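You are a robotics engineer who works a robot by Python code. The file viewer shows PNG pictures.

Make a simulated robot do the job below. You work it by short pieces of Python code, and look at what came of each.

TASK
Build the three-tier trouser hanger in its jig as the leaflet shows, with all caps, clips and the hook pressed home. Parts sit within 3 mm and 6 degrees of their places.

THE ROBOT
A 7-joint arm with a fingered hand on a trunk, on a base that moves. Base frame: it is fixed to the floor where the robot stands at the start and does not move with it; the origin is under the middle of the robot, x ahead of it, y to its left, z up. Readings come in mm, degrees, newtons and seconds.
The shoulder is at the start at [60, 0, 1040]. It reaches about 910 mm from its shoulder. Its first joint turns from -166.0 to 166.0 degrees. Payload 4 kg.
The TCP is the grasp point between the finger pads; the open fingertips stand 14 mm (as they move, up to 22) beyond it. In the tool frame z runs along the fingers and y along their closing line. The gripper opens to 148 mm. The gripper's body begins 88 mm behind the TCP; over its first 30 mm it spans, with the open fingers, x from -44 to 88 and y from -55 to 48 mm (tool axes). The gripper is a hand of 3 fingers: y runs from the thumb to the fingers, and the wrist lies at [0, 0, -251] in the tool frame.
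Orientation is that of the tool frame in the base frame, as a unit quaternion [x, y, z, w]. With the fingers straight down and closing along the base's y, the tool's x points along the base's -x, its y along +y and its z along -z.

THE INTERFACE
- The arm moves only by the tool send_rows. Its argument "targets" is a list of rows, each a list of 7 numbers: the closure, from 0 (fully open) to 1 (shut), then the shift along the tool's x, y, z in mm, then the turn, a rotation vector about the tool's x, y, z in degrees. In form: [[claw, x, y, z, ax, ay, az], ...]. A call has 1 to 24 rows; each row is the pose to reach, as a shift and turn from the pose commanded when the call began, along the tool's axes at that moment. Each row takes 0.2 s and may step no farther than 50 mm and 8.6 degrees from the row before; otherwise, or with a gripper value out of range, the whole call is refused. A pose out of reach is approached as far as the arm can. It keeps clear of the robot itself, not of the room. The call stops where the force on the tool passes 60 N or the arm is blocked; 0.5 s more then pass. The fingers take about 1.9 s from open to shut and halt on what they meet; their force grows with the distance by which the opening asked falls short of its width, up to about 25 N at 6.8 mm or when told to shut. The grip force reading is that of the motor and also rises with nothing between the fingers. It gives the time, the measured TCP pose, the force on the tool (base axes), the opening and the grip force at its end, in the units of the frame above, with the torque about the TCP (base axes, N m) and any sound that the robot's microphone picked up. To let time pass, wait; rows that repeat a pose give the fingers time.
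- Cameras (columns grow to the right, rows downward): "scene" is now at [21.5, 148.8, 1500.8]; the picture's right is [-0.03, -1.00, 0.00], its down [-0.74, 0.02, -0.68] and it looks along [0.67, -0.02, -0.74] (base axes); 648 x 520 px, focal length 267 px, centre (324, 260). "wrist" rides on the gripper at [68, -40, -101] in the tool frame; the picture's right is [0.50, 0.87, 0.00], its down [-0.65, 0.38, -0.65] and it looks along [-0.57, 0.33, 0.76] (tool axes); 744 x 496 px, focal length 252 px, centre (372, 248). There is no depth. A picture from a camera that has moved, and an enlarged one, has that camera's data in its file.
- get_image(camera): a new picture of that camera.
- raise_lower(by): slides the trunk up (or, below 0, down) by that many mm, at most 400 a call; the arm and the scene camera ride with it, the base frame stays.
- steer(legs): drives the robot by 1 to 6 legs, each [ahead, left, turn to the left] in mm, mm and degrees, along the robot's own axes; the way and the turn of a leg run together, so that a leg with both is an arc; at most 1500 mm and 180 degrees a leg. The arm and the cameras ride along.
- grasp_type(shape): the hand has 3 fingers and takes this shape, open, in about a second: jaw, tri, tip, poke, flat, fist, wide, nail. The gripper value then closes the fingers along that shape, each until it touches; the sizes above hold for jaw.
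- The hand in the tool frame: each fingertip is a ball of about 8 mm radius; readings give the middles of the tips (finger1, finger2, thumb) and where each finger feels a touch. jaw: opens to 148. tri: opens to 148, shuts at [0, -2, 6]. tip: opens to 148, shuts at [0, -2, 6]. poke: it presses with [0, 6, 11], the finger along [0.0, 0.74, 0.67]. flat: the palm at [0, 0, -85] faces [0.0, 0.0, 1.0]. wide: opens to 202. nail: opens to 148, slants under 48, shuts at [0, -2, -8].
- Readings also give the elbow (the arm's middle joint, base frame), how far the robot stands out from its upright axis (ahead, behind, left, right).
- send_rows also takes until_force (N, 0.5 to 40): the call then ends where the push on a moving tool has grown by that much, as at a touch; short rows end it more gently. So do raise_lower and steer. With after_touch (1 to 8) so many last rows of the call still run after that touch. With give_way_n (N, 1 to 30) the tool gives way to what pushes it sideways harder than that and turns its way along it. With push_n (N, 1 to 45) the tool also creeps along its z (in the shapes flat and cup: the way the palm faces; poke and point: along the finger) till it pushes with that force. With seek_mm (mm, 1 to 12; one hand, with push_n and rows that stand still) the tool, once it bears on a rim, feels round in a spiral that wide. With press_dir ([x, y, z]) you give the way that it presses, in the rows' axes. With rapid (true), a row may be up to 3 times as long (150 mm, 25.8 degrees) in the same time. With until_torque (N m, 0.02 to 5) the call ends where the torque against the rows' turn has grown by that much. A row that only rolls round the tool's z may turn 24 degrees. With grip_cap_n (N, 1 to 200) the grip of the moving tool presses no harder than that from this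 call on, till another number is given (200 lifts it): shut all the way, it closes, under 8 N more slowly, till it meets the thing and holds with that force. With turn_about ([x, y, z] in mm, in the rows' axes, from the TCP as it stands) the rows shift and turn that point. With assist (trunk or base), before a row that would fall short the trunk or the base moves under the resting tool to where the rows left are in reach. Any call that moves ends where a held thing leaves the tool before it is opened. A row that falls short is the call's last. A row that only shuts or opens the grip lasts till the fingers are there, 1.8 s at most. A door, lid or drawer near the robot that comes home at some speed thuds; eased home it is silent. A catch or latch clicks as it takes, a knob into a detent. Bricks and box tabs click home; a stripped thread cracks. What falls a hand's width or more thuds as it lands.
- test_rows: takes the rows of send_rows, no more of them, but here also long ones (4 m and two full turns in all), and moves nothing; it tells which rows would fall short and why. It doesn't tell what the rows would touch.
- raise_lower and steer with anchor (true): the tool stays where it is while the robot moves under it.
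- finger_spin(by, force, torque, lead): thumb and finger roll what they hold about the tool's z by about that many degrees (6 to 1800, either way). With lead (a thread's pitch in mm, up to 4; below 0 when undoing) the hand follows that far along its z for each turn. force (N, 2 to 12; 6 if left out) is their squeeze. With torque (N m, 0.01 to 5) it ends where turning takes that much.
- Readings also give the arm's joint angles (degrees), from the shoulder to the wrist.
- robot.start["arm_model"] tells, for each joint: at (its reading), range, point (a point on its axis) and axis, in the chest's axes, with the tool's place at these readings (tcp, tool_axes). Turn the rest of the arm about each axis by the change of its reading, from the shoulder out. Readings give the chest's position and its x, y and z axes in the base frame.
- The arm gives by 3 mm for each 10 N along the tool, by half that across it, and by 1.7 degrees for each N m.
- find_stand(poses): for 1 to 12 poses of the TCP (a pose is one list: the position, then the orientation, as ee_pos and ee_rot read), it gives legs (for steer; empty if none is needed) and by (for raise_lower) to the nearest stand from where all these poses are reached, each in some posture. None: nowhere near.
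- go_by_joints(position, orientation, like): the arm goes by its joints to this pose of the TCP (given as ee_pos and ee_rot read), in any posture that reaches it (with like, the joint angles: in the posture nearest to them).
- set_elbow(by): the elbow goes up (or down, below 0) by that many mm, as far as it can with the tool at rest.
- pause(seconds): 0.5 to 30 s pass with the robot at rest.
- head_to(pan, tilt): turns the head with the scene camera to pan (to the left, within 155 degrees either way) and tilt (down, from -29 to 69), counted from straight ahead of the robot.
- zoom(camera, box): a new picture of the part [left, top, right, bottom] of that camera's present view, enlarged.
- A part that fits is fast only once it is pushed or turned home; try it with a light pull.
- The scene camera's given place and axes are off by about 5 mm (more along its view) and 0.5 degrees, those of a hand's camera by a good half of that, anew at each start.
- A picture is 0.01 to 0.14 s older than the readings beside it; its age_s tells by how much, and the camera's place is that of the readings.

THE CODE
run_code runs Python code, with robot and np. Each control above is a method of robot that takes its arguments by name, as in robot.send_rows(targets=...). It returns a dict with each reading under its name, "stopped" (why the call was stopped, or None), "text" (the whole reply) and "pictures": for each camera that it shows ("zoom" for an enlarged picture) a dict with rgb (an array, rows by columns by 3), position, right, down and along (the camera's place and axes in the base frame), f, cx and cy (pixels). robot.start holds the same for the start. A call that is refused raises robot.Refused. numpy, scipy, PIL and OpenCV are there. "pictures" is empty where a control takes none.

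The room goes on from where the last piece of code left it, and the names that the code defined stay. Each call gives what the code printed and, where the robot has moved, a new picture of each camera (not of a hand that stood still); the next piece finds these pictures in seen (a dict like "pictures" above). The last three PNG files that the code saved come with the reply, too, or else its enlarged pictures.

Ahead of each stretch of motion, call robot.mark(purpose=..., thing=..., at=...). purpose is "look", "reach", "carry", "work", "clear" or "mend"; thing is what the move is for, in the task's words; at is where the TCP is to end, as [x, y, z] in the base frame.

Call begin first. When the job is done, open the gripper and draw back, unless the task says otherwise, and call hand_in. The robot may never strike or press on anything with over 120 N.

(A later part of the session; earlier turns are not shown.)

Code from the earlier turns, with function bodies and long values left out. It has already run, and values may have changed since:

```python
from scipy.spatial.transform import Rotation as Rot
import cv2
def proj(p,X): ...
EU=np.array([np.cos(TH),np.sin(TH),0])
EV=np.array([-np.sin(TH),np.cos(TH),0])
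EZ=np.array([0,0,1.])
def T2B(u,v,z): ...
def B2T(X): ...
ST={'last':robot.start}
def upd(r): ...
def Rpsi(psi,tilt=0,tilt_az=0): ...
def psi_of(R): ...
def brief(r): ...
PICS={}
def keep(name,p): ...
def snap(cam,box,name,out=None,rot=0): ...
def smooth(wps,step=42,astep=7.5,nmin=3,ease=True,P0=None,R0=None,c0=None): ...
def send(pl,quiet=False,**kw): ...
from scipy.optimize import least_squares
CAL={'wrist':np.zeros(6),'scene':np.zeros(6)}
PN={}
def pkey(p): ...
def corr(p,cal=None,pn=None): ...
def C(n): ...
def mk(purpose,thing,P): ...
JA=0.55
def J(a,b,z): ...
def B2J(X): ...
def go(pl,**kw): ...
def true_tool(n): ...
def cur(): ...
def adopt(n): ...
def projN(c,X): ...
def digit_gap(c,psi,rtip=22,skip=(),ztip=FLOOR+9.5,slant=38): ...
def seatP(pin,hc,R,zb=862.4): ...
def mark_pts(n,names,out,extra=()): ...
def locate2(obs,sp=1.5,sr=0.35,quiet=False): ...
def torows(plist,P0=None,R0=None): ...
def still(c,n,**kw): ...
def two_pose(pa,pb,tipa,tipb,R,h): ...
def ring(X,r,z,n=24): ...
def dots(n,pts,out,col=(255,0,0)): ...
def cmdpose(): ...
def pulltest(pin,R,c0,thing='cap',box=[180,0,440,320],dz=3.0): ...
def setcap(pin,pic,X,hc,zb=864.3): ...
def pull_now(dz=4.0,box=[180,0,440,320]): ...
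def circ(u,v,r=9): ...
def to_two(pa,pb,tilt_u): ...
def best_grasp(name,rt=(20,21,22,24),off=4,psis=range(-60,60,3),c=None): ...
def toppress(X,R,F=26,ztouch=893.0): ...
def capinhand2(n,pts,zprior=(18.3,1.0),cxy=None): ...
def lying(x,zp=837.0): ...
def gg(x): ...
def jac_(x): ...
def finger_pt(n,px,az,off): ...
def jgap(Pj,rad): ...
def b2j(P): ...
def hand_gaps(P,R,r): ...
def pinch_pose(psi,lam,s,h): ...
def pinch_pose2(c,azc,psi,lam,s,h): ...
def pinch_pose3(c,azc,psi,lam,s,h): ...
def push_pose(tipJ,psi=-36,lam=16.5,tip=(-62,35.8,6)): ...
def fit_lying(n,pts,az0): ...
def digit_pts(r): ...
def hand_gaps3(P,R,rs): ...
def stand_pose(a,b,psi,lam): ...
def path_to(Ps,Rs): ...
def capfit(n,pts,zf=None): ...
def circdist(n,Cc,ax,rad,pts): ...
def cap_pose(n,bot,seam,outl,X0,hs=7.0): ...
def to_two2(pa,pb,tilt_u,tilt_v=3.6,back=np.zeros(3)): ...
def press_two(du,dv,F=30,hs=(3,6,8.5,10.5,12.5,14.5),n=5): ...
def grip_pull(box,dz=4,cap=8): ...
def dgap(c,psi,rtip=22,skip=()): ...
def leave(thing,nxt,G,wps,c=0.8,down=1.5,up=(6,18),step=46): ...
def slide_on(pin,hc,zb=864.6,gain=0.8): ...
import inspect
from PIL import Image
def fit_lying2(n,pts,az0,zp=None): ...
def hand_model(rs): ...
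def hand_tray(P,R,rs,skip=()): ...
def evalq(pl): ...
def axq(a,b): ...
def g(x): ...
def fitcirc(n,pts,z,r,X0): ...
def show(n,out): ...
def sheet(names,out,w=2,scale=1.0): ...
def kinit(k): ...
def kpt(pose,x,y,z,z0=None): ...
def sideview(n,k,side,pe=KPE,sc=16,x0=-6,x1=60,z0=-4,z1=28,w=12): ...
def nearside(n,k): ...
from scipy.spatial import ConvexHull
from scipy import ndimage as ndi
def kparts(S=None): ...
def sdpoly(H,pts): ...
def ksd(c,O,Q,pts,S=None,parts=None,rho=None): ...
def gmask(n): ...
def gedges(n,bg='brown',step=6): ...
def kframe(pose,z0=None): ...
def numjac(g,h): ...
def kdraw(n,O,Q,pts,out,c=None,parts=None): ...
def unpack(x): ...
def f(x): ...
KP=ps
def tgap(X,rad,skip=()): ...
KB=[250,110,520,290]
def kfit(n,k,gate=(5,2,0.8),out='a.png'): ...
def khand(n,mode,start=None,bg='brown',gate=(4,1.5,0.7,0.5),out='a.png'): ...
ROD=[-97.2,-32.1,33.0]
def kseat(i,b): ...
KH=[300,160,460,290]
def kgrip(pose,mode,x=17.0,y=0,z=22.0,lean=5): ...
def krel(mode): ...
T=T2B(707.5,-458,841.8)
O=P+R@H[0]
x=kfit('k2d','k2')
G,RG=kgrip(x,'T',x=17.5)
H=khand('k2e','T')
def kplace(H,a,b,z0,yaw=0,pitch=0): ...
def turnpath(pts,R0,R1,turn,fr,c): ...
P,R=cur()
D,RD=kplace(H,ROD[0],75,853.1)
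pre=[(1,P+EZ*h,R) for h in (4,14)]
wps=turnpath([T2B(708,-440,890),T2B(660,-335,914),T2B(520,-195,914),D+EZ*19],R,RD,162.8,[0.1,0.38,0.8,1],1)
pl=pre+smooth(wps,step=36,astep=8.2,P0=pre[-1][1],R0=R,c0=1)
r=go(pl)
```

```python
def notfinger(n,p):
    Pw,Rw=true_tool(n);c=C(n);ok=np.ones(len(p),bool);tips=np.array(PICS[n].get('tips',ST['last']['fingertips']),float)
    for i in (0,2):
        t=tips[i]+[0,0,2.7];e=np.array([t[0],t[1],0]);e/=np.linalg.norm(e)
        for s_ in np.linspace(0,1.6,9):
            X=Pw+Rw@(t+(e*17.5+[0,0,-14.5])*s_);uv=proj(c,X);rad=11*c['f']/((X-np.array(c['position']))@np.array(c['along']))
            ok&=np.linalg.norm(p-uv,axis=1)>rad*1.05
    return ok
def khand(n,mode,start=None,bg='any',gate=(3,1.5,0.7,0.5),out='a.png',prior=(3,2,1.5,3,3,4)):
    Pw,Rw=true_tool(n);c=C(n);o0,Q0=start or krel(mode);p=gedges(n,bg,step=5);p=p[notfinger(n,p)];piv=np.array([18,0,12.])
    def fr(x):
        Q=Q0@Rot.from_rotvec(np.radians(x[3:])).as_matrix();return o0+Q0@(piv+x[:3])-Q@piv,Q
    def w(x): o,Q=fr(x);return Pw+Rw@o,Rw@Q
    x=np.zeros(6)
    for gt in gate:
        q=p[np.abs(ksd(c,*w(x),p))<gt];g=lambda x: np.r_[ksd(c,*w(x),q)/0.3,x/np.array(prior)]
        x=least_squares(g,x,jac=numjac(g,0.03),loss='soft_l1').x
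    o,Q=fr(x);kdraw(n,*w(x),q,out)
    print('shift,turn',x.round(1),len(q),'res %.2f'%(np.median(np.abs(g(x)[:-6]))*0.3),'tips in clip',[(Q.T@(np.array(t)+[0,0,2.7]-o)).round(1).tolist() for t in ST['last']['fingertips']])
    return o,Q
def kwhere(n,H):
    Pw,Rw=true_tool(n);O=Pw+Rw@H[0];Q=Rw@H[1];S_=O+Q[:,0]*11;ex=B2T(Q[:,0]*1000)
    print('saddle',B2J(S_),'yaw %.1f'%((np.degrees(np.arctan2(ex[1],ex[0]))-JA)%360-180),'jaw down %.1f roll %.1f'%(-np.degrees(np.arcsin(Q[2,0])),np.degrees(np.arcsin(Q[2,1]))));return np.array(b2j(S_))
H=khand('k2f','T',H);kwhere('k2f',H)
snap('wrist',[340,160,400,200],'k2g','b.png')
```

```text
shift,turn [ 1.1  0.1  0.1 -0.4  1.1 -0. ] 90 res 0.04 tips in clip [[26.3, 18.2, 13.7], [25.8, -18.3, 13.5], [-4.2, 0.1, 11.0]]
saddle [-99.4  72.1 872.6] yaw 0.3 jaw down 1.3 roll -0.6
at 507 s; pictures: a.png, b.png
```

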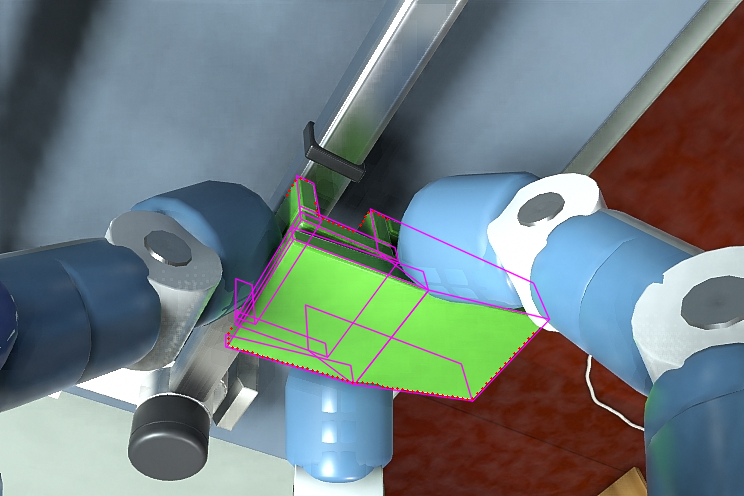

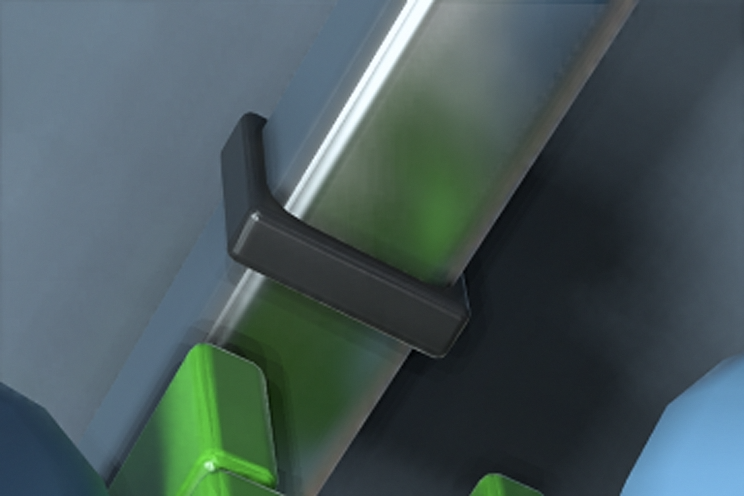

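```python
CRHO=0.45
def cbox(a,b,z=857.4,ro=CRHO): return np.array([J(a+sa*(6-ro),b+sb*(1.5-ro),z+sz*(6-ro)) for sa in (-1,1) for sb in (-1,1) for sz in (-1,1)])
def csd(c,a,b,pts,z=857.4):
    W=cbox(a,b,z);uv=projN(c,W);h=ConvexHull(uv).vertices;dep=((W-np.array(c['position']))@np.array(c['along'])).mean()
    return sdpoly(uv[h],pts)*dep/c['f']-CRHO
def cedges(n,c,a,b,search):
    im=ndi.gaussian_filter(np.log(np.asarray(PICS[n]['rgb']).astype(float).mean(2)+15),1.5);gm=gmask(n)[1]
    W=cbox(a,b,ro=0);uv=projN(c,W);h=ConvexHull(uv).vertices;dep=((W-np.array(c['position']))@np.array(c['along'])).mean();s=c['f']/dep;ctr=uv.mean(0);out=[]
    for i,j in zip(h,np.roll(h,-1)):
        L=np.linalg.norm(W[i]-W[j]);d=uv[j]-uv[i];nn=np.array([d[1],-d[0]])/np.linalg.norm(d);nn*=np.sign(nn@(uv[i]-ctr))
        if L>5 and max(W[i][2],W[j][2])<855: continue      # lower edge: behind the rod
        for t in np.linspace(0.25,0.75,3) if L<5 else np.linspace(0.12,0.88,8):
            p=uv[i]+d*t;ts=np.arange(-search*s,search*s,0.5);xy=p+np.outer(ts,nn)
            if xy.min()<3 or xy[:,0].max()>740 or xy[:,1].max()>492: continue
            pr=np.gradient(ndi.map_coordinates(im,[xy[:,1]-0.5,xy[:,0]-0.5],order=1));k=np.argmax(pr)
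            if pr[k]>0.012 and 1<k<len(ts)-2 and ndi.map_coordinates(gm,[[xy[max(k-8,0),1]],[xy[max(k-8,0),0]]],order=1)[0]<12: out.append(xy[k])
    return np.array(out).reshape(-1,2)
def czoom(name,a,b,ref,hw=30):
    u,v=proj(cfull(ref),J(a,b,858));u,v=int(u),int(v)
    if not(hw<u<744-hw and 20<v<476): return False
    snap('wrist',[u-hw,v-20,u+hw,v+20],name);return True
def cfull(ref):
    c=dict(C(ref));c.update(f=252.0,cx=372.0,cy=248.0);return c
c_=C('k2f');print({k:c_[k] for k in ('f','cx','cy')},c_['along'],cfull('k2f')['along'],robot.get_image(camera='wrist')['pictures']['wrist']['along'])
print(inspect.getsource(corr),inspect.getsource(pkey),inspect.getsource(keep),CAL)
```

```text
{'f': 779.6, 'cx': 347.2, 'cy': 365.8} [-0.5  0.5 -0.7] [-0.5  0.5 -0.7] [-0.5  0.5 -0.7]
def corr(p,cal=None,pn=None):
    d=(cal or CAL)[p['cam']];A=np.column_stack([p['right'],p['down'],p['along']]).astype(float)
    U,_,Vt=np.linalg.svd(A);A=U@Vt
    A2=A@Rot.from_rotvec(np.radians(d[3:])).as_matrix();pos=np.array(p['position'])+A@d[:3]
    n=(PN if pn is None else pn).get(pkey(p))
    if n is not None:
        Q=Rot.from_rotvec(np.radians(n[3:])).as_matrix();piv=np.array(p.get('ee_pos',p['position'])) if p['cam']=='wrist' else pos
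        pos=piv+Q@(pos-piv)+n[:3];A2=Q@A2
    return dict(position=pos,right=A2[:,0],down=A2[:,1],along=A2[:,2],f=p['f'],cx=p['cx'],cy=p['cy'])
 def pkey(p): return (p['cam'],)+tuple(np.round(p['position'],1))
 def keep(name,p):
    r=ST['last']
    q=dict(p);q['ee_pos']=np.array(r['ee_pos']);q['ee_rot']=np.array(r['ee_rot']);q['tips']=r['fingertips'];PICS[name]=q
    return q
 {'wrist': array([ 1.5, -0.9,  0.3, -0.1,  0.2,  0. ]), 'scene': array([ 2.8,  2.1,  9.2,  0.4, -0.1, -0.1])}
at 507 s; pictures: none, as the robot has not moved
```

```python
def cfit(ref,i0,side,vis,out='b.png',extra=()):
    """vis: list of (rod, |b|); returns the seat's (a,b) in the picture's corrected frame"""
    key=pkey(PICS[ref]);PN.pop(key,None);obs=[]
    for i,b in vis:
        n='%s_c%d_%d'%(ref,i,b)
        if czoom(n,ROD[i],side*b if b>0 else side*b,ref): obs.append((n,i,side*b))
    x=np.zeros(12);sg=np.r_[[1.8]*3,[0.3]*3,[0.35]*6]
    for search in (2.6,1.2,0.6):
        E=[cedges(n,corr(PICS[n],CAL,{key:x[:6]}),ROD[i]+x[6+2*i],b+x[7+2*i],search) for n,i,b in obs]
        g=lambda x: np.concatenate([csd(corr(PICS[n],CAL,{key:x[:6]}),ROD[i]+x[6+2*i],b+x[7+2*i],e)/0.2 for (n,i,b),e in zip(obs,E) if len(e)]+[x/sg])
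        x=least_squares(g,x,jac=numjac(g,0.02),loss='soft_l1').x
    PN[key]=x[:6];print('pose error',B2T(x[:3]),B2T(x[3:6]*10)/10,'rods',x[6:].round(1),'n',[len(e) for e in E],'res %.2f'%(np.median(np.abs(g(x)[:-12]))*0.2))
    ims=[]
    for (n,i,b),e in zip(obs,E):
        im=np.ascontiguousarray(np.asarray(PICS[n]['rgb']).astype(np.uint8).copy());uv=projN(C(n),cbox(ROD[i]+x[6+2*i],b+x[7+2*i],ro=0));h=ConvexHull(uv).vertices
        cv2.polylines(im,[np.round(uv[h]).astype(np.int32)],True,(255,0,255),1,cv2.LINE_AA)
        for p in e: cv2.circle(im,(int(p[0]),int(p[1])),3,(255,0,0),-1)
        ims.append(cv2.resize(im,(372,248),interpolation=cv2.INTER_AREA))
    while len(ims)%3: ims.append(ims[0]*0)
    Image.fromarray(np.vstack([np.hstack(ims[k:k+3]) for k in range(0,len(ims),3)])).save(out)
    return np.array([ROD[i0]+x[6+2*i0],side*75+x[7+2*i0]])
seat=cfit('k2f',0,1,[(0,61),(1,61),(1,89),(2,61),(2,89)]);print(seat);kwhere('k2f',H)
```

```text
pose error [1.8 1.8 1.5] [-1.5  0.4 -0.2] rods [-0.4  0.2  0.2  0.1  0.  -0.5] n [18, 30, 16, 14, 14] res 0.07
[-97.6  75.2]
saddle [-97.8  73.3 874.1] yaw 0.1 jaw down 0.9 roll 1.0
at 507 s; pictures: b.png
```

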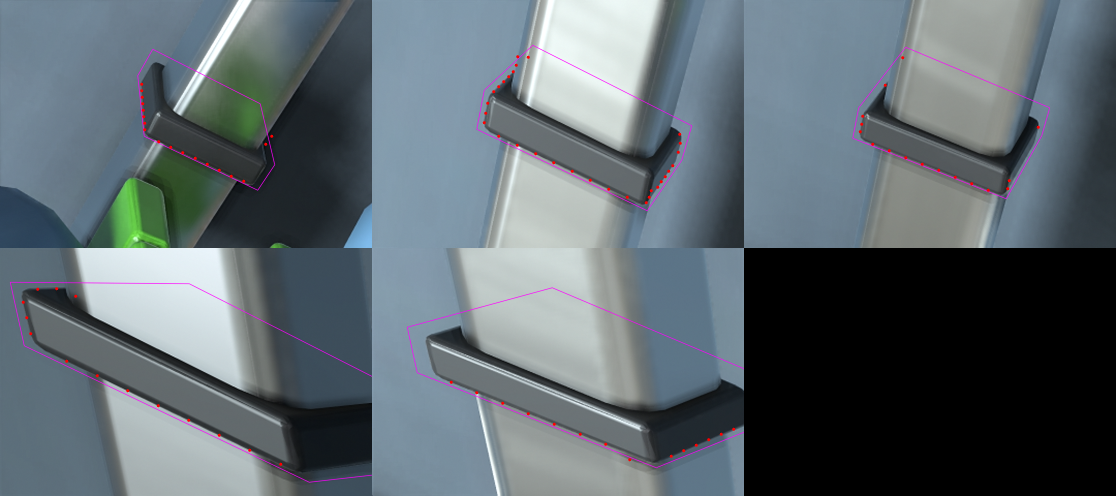

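```python
CD=dict(ha=6.0,hb=1.5,hz=6.0,sp=14.0)
def cbox(a,b,z=857.4,ro=CRHO): return np.array([J(a+sa*(CD['ha']-ro),b+sb*(CD['hb']-ro),z+sz*(CD['hz']-ro)) for sa in (-1,1) for sb in (-1,1) for sz in (-1,1)])
def cedges(n,c,a,b,search):
    im=ndi.gaussian_filter(np.log(np.asarray(PICS[n]['rgb']).astype(float).mean(2)+15),1.5);gm=gmask(n)[1]
    W=cbox(a,b,ro=0.15);uv=projN(c,W);h=ConvexHull(uv).vertices;dep=((W-np.array(c['position']))@np.array(c['along'])).mean();s=c['f']/dep;ctr=uv.mean(0);out=[]
    for i,j in zip(h,np.roll(h,-1)):
        L=np.linalg.norm(W[i]-W[j]);d=uv[j]-uv[i];nn=np.array([d[1],-d[0]])/np.linalg.norm(d);nn*=np.sign(nn@(uv[i]-ctr))
        if L>5 and max(W[i][2],W[j][2])<855: continue
        for t in np.linspace(0.3,0.7,3) if L<5 else np.linspace(0.12,0.88,8):
            p=uv[i]+d*t;ts=np.arange(-search*s,search*s,0.5);xy=p+np.outer(ts,nn)
            if xy.min()<3 or xy[:,0].max()>740 or xy[:,1].max()>492: continue
            pr=np.gradient(ndi.map_coordinates(im,[xy[:,1]-0.5,xy[:,0]-0.5],order=1));k=np.argmax(pr)
            if pr[k]>0.012 and 1<k<len(ts)-2 and ndi.map_coordinates(gm,[[xy[max(k-8,0),1]],[xy[max(k-8,0),0]]],order=1)[0]<12: out.append(xy[k])
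    return np.array(out).reshape(-1,2)
def cfit(ref,i0,side,vis,out='b.png',free=False,new=True):
    key=pkey(PICS[ref]);PN.pop(key,None);obs=[]
    for i,sd,o in vis:   # rod, side, outer(+1)/inner(-1)
        n='%s_c%d_%d_%d'%(ref,i,sd,o)
        if not new and n in PICS: obs.append((n,i,sd,o));continue
        X=J(ROD[i],sd*(75+14*o),858);c=cfull(ref);dep=(X-c['position'])@c['along'];u,v=proj(c,X);hw=int(np.clip(252*16/dep,30,70));hh=int(hw*2/3);u=int(np.clip(u,hw,744-hw));v=int(np.clip(v,hh,496-hh))
        snap('wrist',[u-hw,v-hh,u+hw,v+hh],n);obs.append((n,i,sd,o))
    c0=np.array([CD[k] for k in ('ha','hb','hz','sp')]);x=np.zeros(16);sg=np.r_[[1.6]*3,[0.25]*3,[0.4,0.6]*3,[0.4 if free else 0.01]*4]
    def setc(x): CD.update(zip(('ha','hb','hz','sp'),c0+x[12:]))
    def ab(x,i,sd,o): return ROD[i]+x[6+2*i],sd*(75+o*CD['sp'])+x[7+2*i]
    for search in (2.6,1.2,0.6):
        setc(x);E=[cedges(n,corr(PICS[n],CAL,{key:x[:6]}),*ab(x,i,sd,o),search) for n,i,sd,o in obs]
        def g(x):
            setc(x);return np.concatenate([csd(corr(PICS[n],CAL,{key:x[:6]}),*ab(x,i,sd,o),e)/0.25 for (n,i,sd,o),e in zip(obs,E) if len(e)]+[3*x/sg])
        x=least_squares(g,x,jac=numjac(g,0.005),loss='soft_l1',f_scale=1.0).x if search>2 else least_squares(lambda x:np.r_[np.arctan(g(x)[:-16]),g(x)[-16:]/2],x,jac=numjac(lambda x:np.r_[np.arctan(g(x)[:-16]),g(x)[-16:]/2],0.005)).x
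    PN[key]=x[:6];print('pose error',B2T(x[:3]),B2T(x[3:6]*10)/10,'rods',x[6:12].round(1),'n',[len(e) for e in E],'res %.2f'%(np.median(np.abs(g(x)[:-16]))*0.25),{k:round(float(v),2) for k,v in CD.items()} if free else '')
    ims=[]
    for (n,i,sd,o),e in zip(obs,E):
        im=np.ascontiguousarray(np.asarray(PICS[n]['rgb']).astype(np.uint8).copy());uv=projN(C(n),cbox(*ab(x,i,sd,o),ro=0.15));h=ConvexHull(uv).vertices
        cv2.polylines(im,[np.round(uv[h]).astype(np.int32)],True,(255,0,255),1,cv2.LINE_AA)
        for p in e: cv2.circle(im,(int(p[0]),int(p[1])),3,(255,0,0),-1)
        ims.append(cv2.resize(im,(372,248),interpolation=cv2.INTER_AREA))
    while len(ims)%3: ims.append(ims[0]*0)
    Image.fromarray(np.vstack([np.hstack(ims[k:k+3]) for k in range(0,len(ims),3)])).save(out)
    if not free: CD.update(zip(('ha','hb','hz','sp'),c0))
    return np.array([ROD[i0]+x[6+2*i0],side*75+x[7+2*i0]])
seat=cfit('k2f',0,1,[(0,1,-1),(1,1,-1),(1,1,1),(2,1,-1),(2,1,1)],free=True);print(seat);kwhere('k2f',H)
```

```text
pose error [1.3 0.5 0.1] [-0.  0.  0.] rods [-0.  -0.2 -0.1  0.1  0.   0. ] n [24, 30, 28, 26, 24] res 0.06 {'ha': 5.76, 'hb': 1.43, 'hz': 5.12, 'sp': 14.28}
[-97.2  74.8]
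saddle [-98.2  72.6 872.7] yaw 0.3 jaw down 1.3 roll -0.5
at 507 s; pictures: b.png
```

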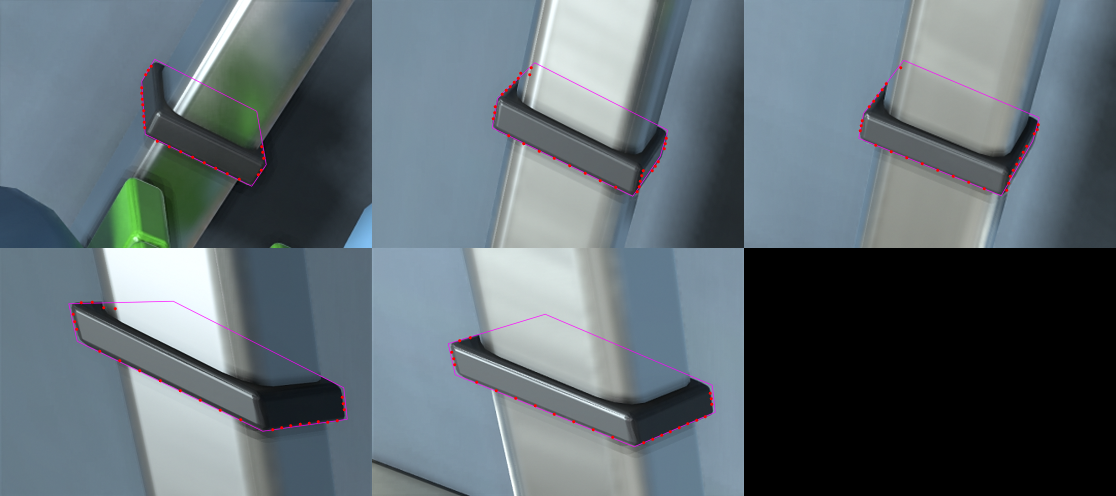

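```python
adopt('k2f');D,RD=kplace(H,*seat,865.0)
r=send([(1,D+EZ*4,RD),(1,D+EZ*1,RD),(1,D,RD)],until_force=3)
KH2=[300,140,460,290]
snap('wrist',KH2,'k2h');H=khand('k2h','T',H)
seat=cfit('k2h',0,1,[(0,1,-1),(1,1,-1),(1,1,1),(2,1,-1),(2,1,1)]);print(seat);kwhere('k2h',H)
```

```text
t 507.9 stop: None | uvz [ 422.5 -142.   885.6] psi -179.8 zax [-6.3 -0.2] | F [ 0.5 -0.8 -0.1] Tq [-0.02, 0.0, 0.01] w 27.1 g 7.5
   q [-26.8, 61.3, 54.7, 96.4, -52.1, 54.9, -79.8] elbow [ 490.7 -420.6 1300.1] chest [ 172.6 -585.2 1155.9] tips [[18.3, 11.4, 5.3], [-18.2, 10.8, 5.6], [0.2, -19.3, 4.7]]
   > touch: [[12.3, 11.2, 6.1], [-12.2, 11.2, 6.1], [0.8, -13.5, 4.7]]
   > joints allow a turn about the tool's z of: [330.0, -100.0]
   > stops so far: 1
shift,turn [ 0.  -0.  -0.  -0.  -0.   0.1] 98 res 0.04 tips in clip [[26.3, 18.2, 13.8], [25.7, -18.3, 13.5], [-4.3, 0.1, 11.0]]
pose error [ 1.6 -0.2  0.8] [-0.  0. -0.] rods [ 0.  -0.1 -0.1  0.1  0.   0.1] n [25, 29, 29, 25, 24] res 0.06 
[-97.2  74.9]
saddle [-96.9  75.2 864.9] yaw -0.2 jaw down 0.1 roll 0.2
at 508 s; pictures: scene, wrist, a.png, b.png
```

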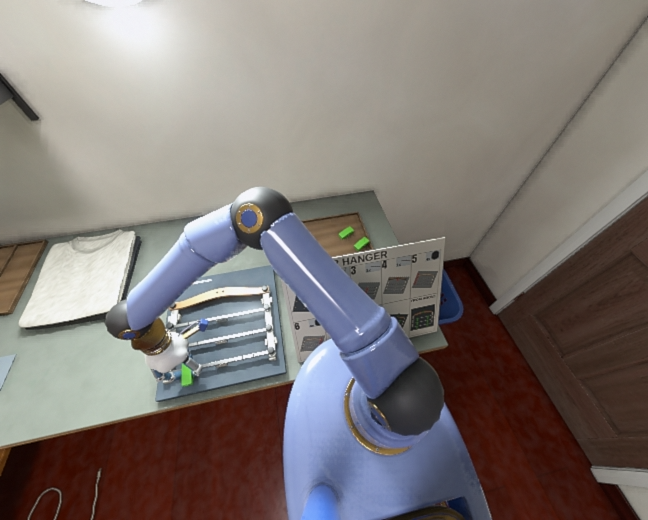

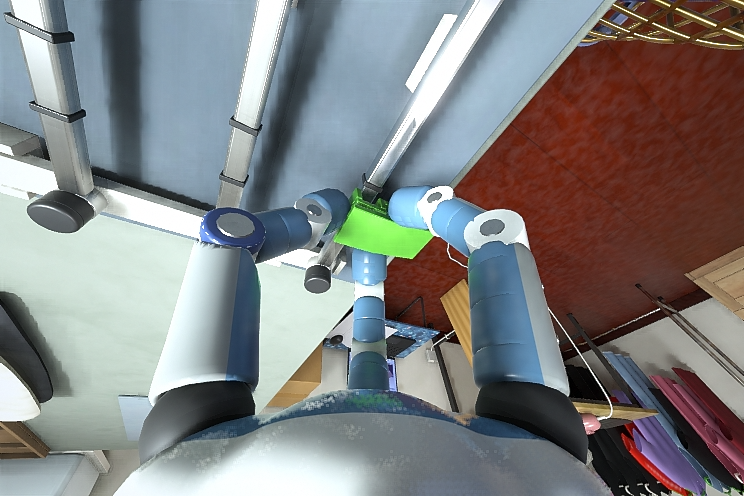

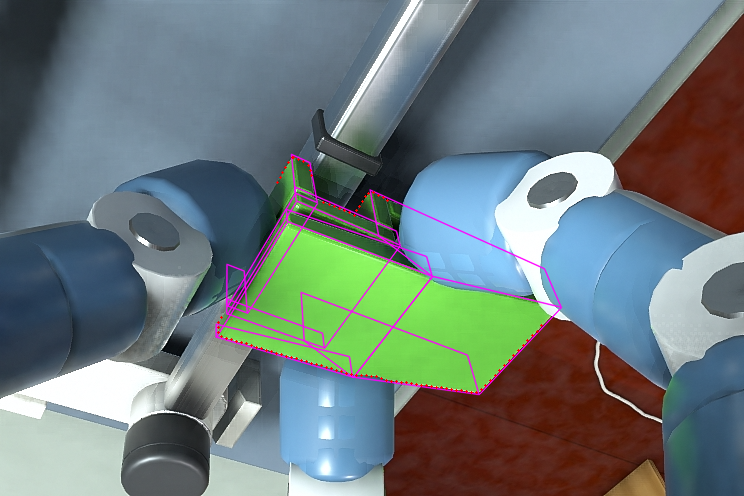

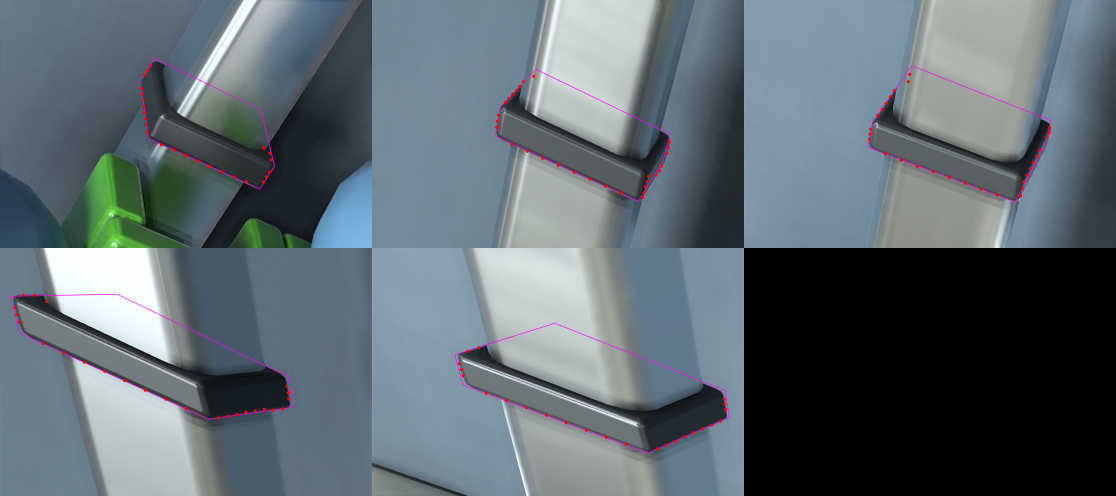

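```python
P,R=adopt('k2h');D,RD=kplace(H,*seat,853.0);D[:2]=P[:2]+(D[:2]-P[:2])*0.7
r=send([(1,D+EZ*h,R) for h in (10,8.5,7,5,3,1.5,0,-1.5)],until_force=3)
snap('wrist',KH2,'k2i');H=khand('k2i','T',H)
seat=cfit('k2i',0,1,[(0,1,-1),(1,1,-1),(1,1,1),(2,1,-1),(2,1,1)],out='c.png');print(seat);kwhere('k2i',H)
snap('wrist',[335,170,405,220],'k2j','b.png')
```

```text
t 509.2 stop: stopped in row 4: the force on the tool changed by as much as was asked; the commanded pose now lies on the row's line, as far along as the tool got | uvz [ 423.7 -141.4  883.5] psi -179.8 zax [-6.3 -0. ] | F [-0.5 -0.9 -0.6] Tq [-0.0, -0.01, 0.01] w 27.7 g 7.0
   q [-27.0, 61.6, 54.4, 96.3, -52.3, 54.6, -79.7] elbow [ 490.1 -417.7 1295.3] chest [ 172.7 -585.2 1155.9] tips [[17.1, 10.8, 4.8], [-16.9, 11.0, 6.4], [0.5, -18.4, 4.6]]
   > touch: [[11.4, 11.5, 5.4], [-11.8, 10.7, 6.8], [0.3, -12.8, 4.5]]
   > joints allow a turn about the tool's z of: [330.0, -100.0]
   > stops so far: 1
   > stopped in row 4: the force on the tool changed by as much as was asked; the commanded pose now lies on the row's line, as far along as the tool got
shift,turn [-0.   0.   0.2  0.4  0.6  0.2] 99 res 0.05 tips in clip [[25.7, 17.0, 14.0], [25.9, -17.1, 12.7], [-3.4, 0.5, 10.7]]
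pose error [ 1.4  0.7 -0.4] [-0.   0.1 -0. ] rods [-0.  -0.2 -0.1  0.   0.1  0. ] n [24, 30, 29, 21, 24] res 0.07 
[-97.2  74.8]
saddle [-96.4  75.4 862.6] yaw 0.1 jaw down 0.7 roll 0.6
at 509 s; pictures: scene, wrist, a.png, c.png, b.png
```

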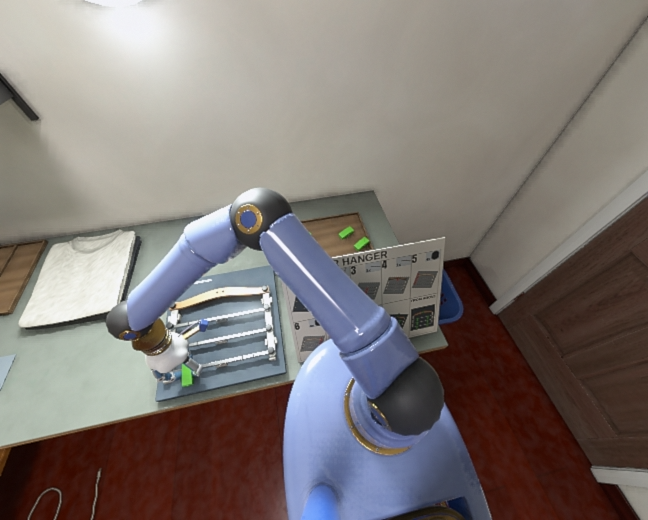

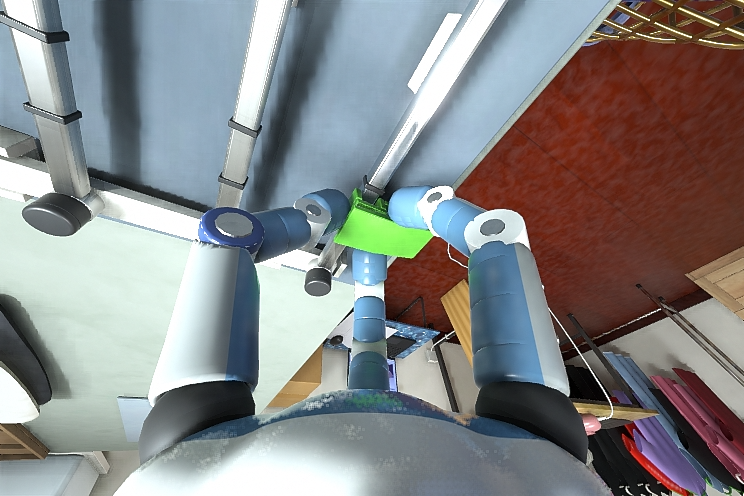

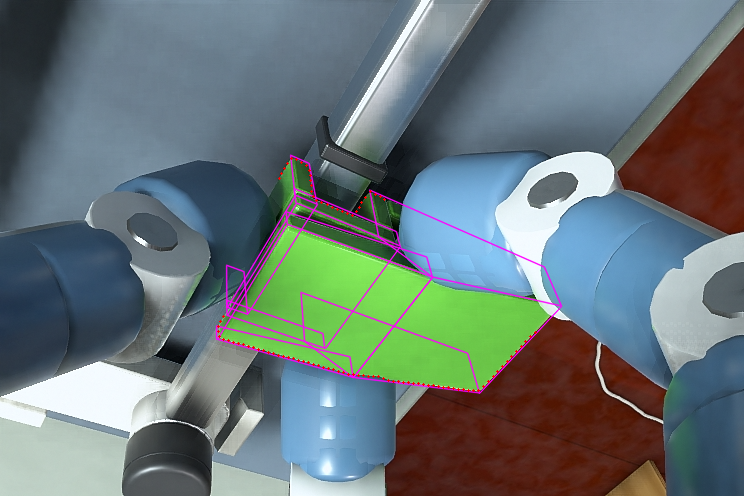

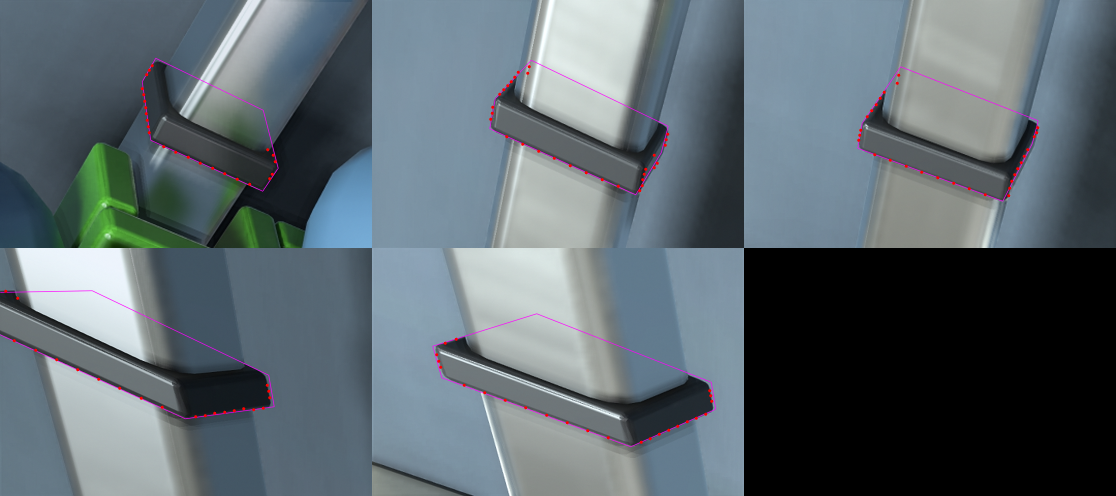

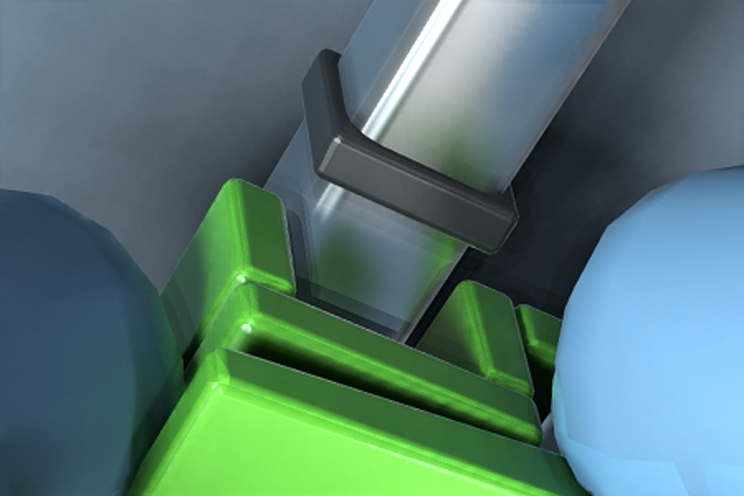

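```python
P,R=adopt('k2i');D,RD=kplace(H,seat[0],seat[1]-0.3,853.0);print(B2T(D-P))
r=send([(1,D+EZ*h,RD) for h in (10.5,9.5,8.5,7,5,3,1.5,0,-1.5)],until_force=3.5)
snap('wrist',KH2,'k2i');H=khand('k2i','T',H)
seat=cfit('k2i',0,1,[(0,1,-1),(1,1,-1),(1,1,1),(2,1,-1),(2,1,1)],out='c.png');print(seat);kwhere('k2i',H)
snap('wrist',[335,170,405,220],'k2j','b.png')
```

```text
[-0.6 -1.1 -9.6]
t 511.0 stop: stopped in row 6: the force on the tool changed by as much as was asked; the commanded pose now lies on the row's line, as far along as the tool got | uvz [ 422.2 -142.6  881.8] psi -179.6 zax [-7.1  0.6] | F [-0.1 -0.5  1. ] Tq [0.02, -0.03, 0.01] w 27.6 g 7.0
   q [-26.1, 61.6, 54.8, 97.0, -51.9, 53.7, -80.3] elbow [ 492.4 -421.  1298.3] chest [ 172.7 -585.2 1155.9] tips [[17.7, 11.2, 5.6], [-16.9, 11.0, 6.4], [1.0, -18.4, 4.9]]
   > touch: [[12.5, 10.7, 5.8], [-12.1, 11.2, 6.2], [-0.3, -13.6, 5.1]]
   > joints allow a turn about the tool's z of: [330.0, -100.0]
   > stops so far: 1
   > stopped in row 6: the force on the tool changed by as much as was asked; the commanded pose now lies on the row's line, as far along as the tool got
shift,turn [ 0.1  0.1  0.1  0.   1.1 -0.3] 101 res 0.05 tips in clip [[26.0, 17.5, 13.3], [25.9, -17.2, 12.7], [-3.4, 0.7, 9.9]]
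pose error [1.8 0.6 0. ] [-0.   0.1 -0. ] rods [-0.  -0.2 -0.1  0.1  0.   0.1] n [24, 30, 27, 17, 24] res 0.07 
[-97.2  74.8]
saddle [-97.7  73.8 862.6] yaw -0.3 jaw down 1.0 roll -0.0
at 511 s; pictures: scene, wrist, a.png, c.png, b.png
```

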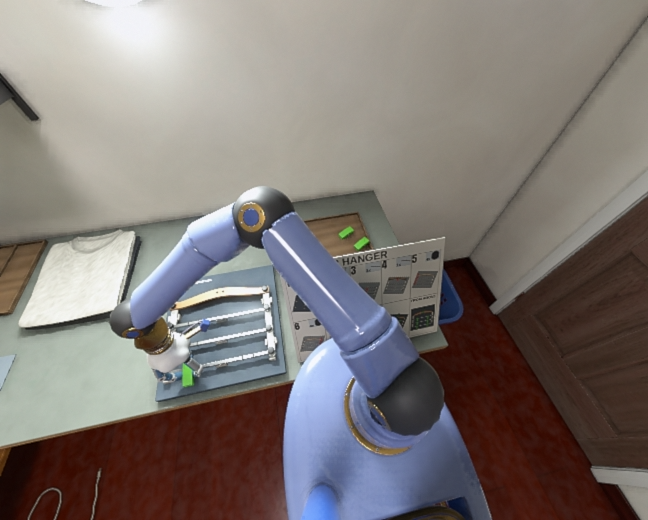

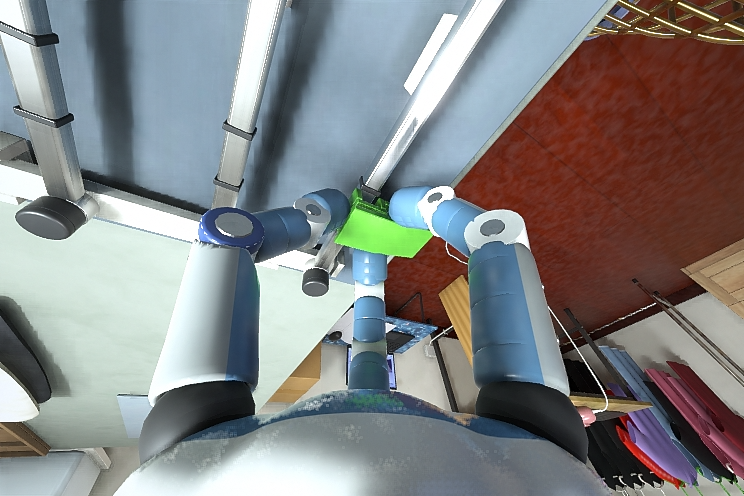

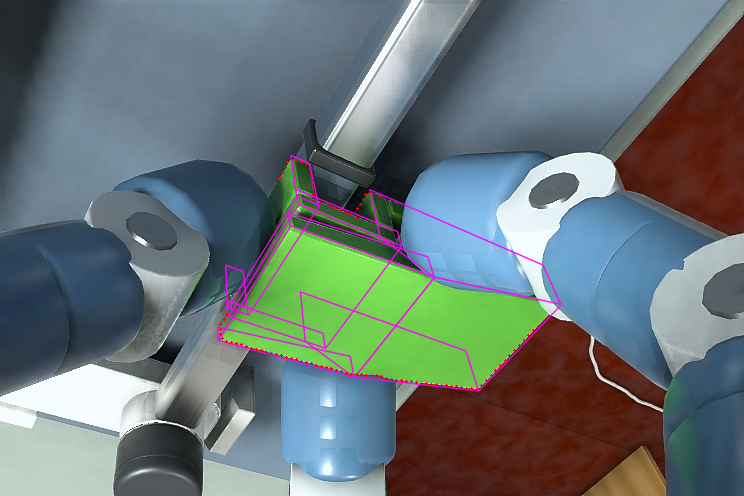

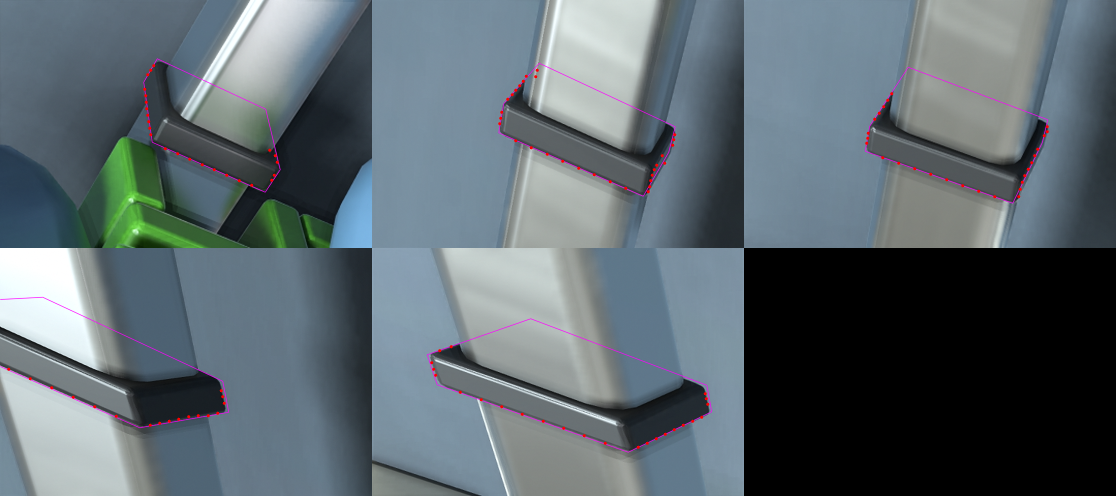

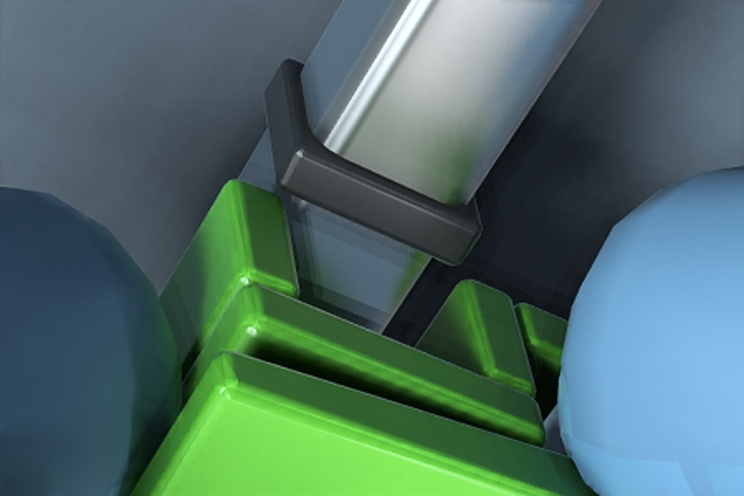

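```python
def pdown(R): return [float(a) for a in R.T@(-EZ)]
P,R=adopt('k2i');d=0.9*EU+1.2*EV
r=send([(1,P+d*t,R) for t in (0.2,0.4,0.6,0.8,1,1,1,1)],push_n=3,press_dir=pdown(R))
def klook(n,i,side,mode,vis,box=[335,170,405,220]):
    global H,seat
    snap('wrist',KH2,n);H=khand(n,mode,H,out='a.png')
    seat=cfit(n,i,side,vis,out='c.png');print('seat',seat);w=kwhere(n,H)
    snap('wrist',box,n+'z','b.png');return w
VIS=[(0,1,-1),(1,1,-1),(1,1,1),(2,1,-1),(2,1,1)]
w=klook('k2i',0,1,'T',VIS)
```

```text
t 512.8 stop: None | uvz [ 422.5 -141.9  880.8] psi -179.6 zax [-7.1  0.6] | F [-0.6 -0.8  2.6] Tq [-0.02, -0.04, -0.02] w 27.1 g 6.7
   q [-26.2, 61.8, 54.7, 96.7, -52.0, 53.8, -80.4] elbow [ 494.3 -421.3 1297.5] chest [ 172.5 -585.4 1155.9] tips [[17.7, 11.2, 5.6], [-16.9, 11.0, 6.4], [1.0, -18.4, 4.9]]
   > mean force: [-0.58, -0.47, 2.83]
   > touch: [[12.0, 10.7, 5.1], [-11.6, 10.1, 5.8], [0.0, -14.1, 6.2]]
   > joints allow a turn about the tool's z of: [330.0, -100.0]
   > stops so far: 1
shift,turn [ 0.2  0.1  0.4  0.1  1.4 -0.3] 99 res 0.05 tips in clip [[25.7, 17.4, 13.0], [25.8, -17.2, 12.5], [-3.5, 0.6, 8.9]]
pose error [0.8 0.4 0.4] [-0.1  0.1 -0.1] rods [ 0.2  0.1 -0.3 -0.1  0.  -0.1] n [24, 30, 28, 17, 24] res 0.06 
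seat [-97.   75.1]
saddle [-97.1  74.1 862.7] yaw -0.5 jaw down 2.4 roll 0.1
at 513 s; pictures: scene, wrist, a.png, c.png, b.png
```

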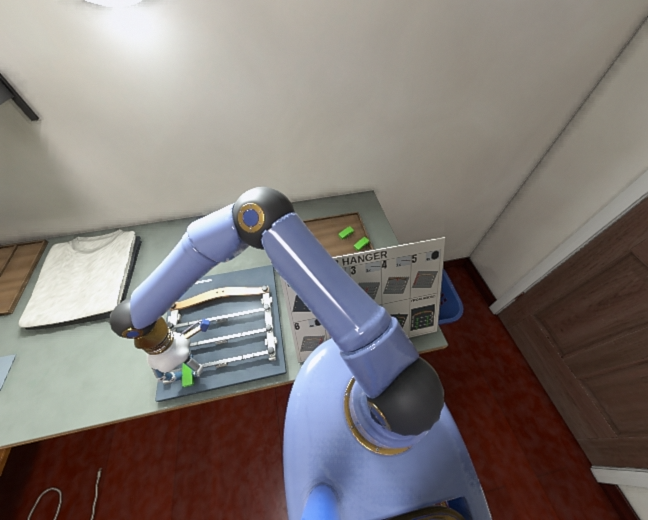

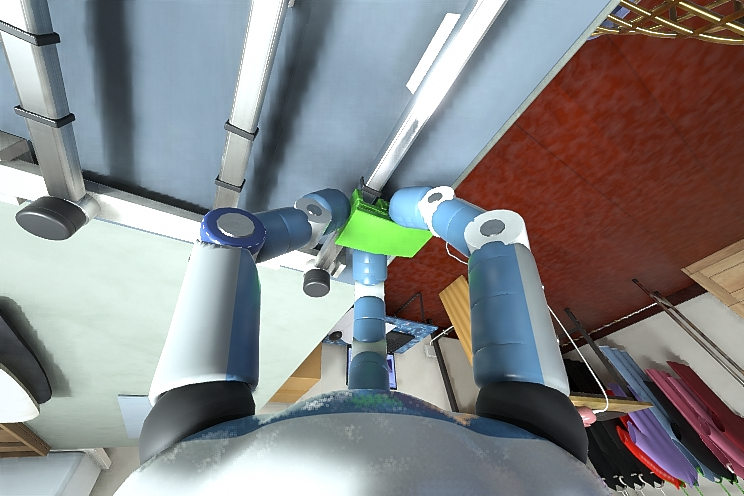

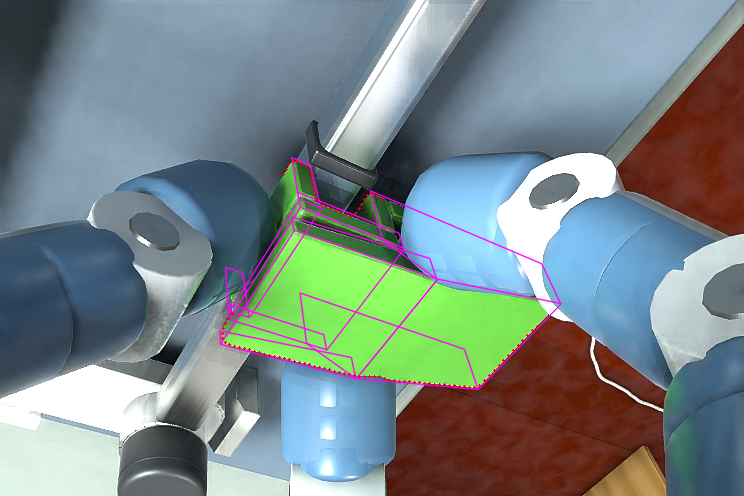

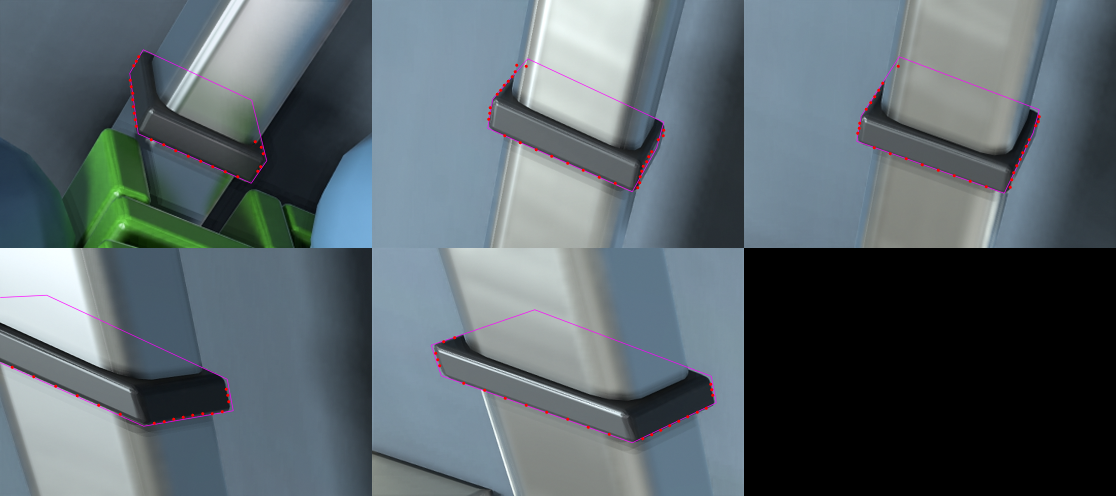

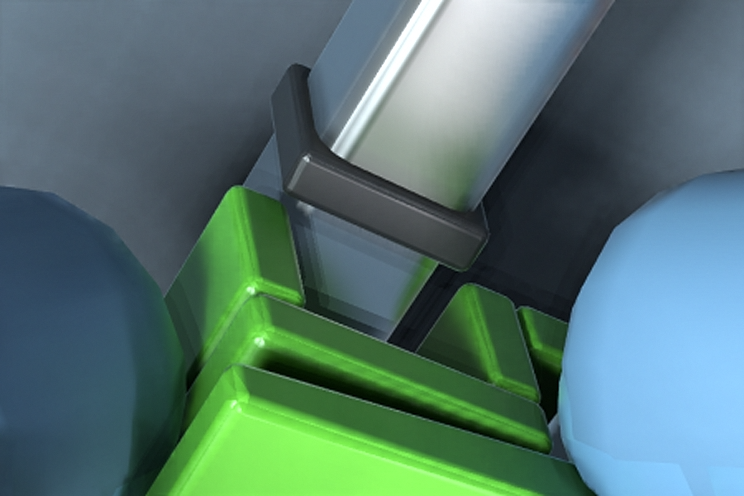

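```python
def topview(n,z,a0,b0,ha=16,hb=10,sc=30,out='a.png',wire=None):
    c=C(n);A,B=np.meshgrid(np.arange(a0-ha,a0+ha,1/sc),np.arange(b0-hb,b0+hb,1/sc))
    O=J(0,0,z);ea=J(1,0,z)-O;eb=J(0,1,z)-O;X=O+A[...,None]*ea+B[...,None]*eb;d=X-np.array(c['position']);zz=d@np.array(c['along'])
    mu=(c['cx']+c['f']*(d@np.array(c['right']))/zz-0.5).astype(np.float32);mv=(c['cy']+c['f']*(d@np.array(c['down']))/zz-0.5).astype(np.float32)
    im=cv2.remap(np.asarray(PICS[n]['rgb']).astype(np.uint8),mu,mv,cv2.INTER_CUBIC);im=(255*(im/255.)**0.7).astype(np.uint8)
    for k in range(-ha,ha+1):
        x=int((k+ha)*sc);cv2.line(im,(x,0),(x,8),(255,0,0));
        if k%2==0: cv2.putText(im,str(k),(x-6,22),0,0.45,(255,0,0))
        for m in range(-hb,hb+1): cv2.circle(im,(x,int((m+hb)*sc)),1,(255,0,0),-1)
    for m in range(-hb,hb+1,2): cv2.putText(im,str(m),(4,int((m+hb)*sc)+4),0,0.45,(255,0,0))
    Image.fromarray(im).save(out)
topview('k2iz',862.4,seat[0],seat[1]-12)
```

```text
at 513 s; pictures: a.png
```

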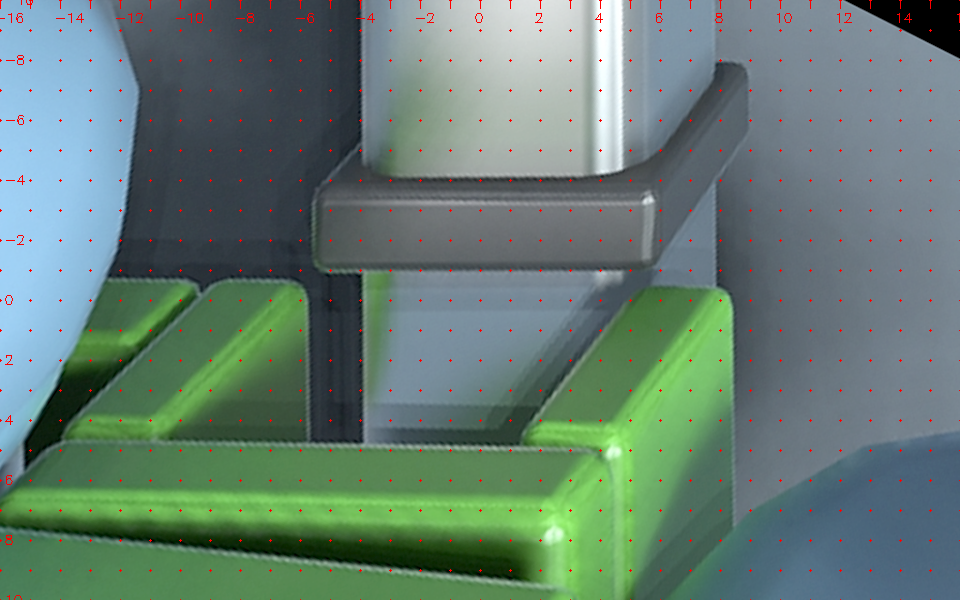

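```python
P,R=adopt('k2i');D,RD=kplace(H,w[0]+0.5,w[1]+0.8,863.6);print(B2T(D-P))
r=send([(1,(P+D)/2+EZ*0.6,Rot.from_matrix([R,RD]).mean().as_matrix()),(1,D,RD)])
w=klook('k2i',0,1,'T',VIS);topview('k2iz',862.4,seat[0],seat[1]-12,out='c.png')
```

```text
[1.3 0.7 1. ]
t 513.5 stop: None | uvz [ 424.2 -141.   882.6] psi -179.0 zax [-9.8  0.6] | F [ 1.   0.3 -0.4] Tq [-0.03, 0.01, 0.01] w 27.1 g 7.2
   q [-24.7, 63.4, 56.0, 95.0, -50.1, 55.1, -83.8] elbow [ 504.8 -425.7 1286.7] chest [ 172.8 -585.3 1155.9] tips [[17.7, 11.2, 5.6], [-16.9, 11.0, 6.4], [0.3, -19.6, 5.1]]
   > touch: [[11.7, 11.3, 5.1], [-12.1, 10.7, 6.3], [0.0, -12.4, 5.2]]
   > joints allow a turn about the tool's z of: [330.0, -100.0]
   > stops so far: 1
shift,turn [-0.3 -0.1 -0.6 -0.3 -2.7  0.1] 99 res 0.05 tips in clip [[26.1, 17.5, 13.3], [26.1, -17.1, 12.7], [-4.5, 0.0, 10.2]]
pose error [ 1.2 -0.5 -0.6] [-0.1  0.1 -0.1] rods [ 0.3  0.1 -0.3 -0.  -0.1 -0. ] n [24, 30, 30, 15, 25] res 0.05 
seat [-96.9  75.1]
saddle [-96.3  75.1 862.5] yaw 0.2 jaw down -3.0 roll -0.4
at 514 s; pictures: scene, wrist, a.png, b.png, c.png
```

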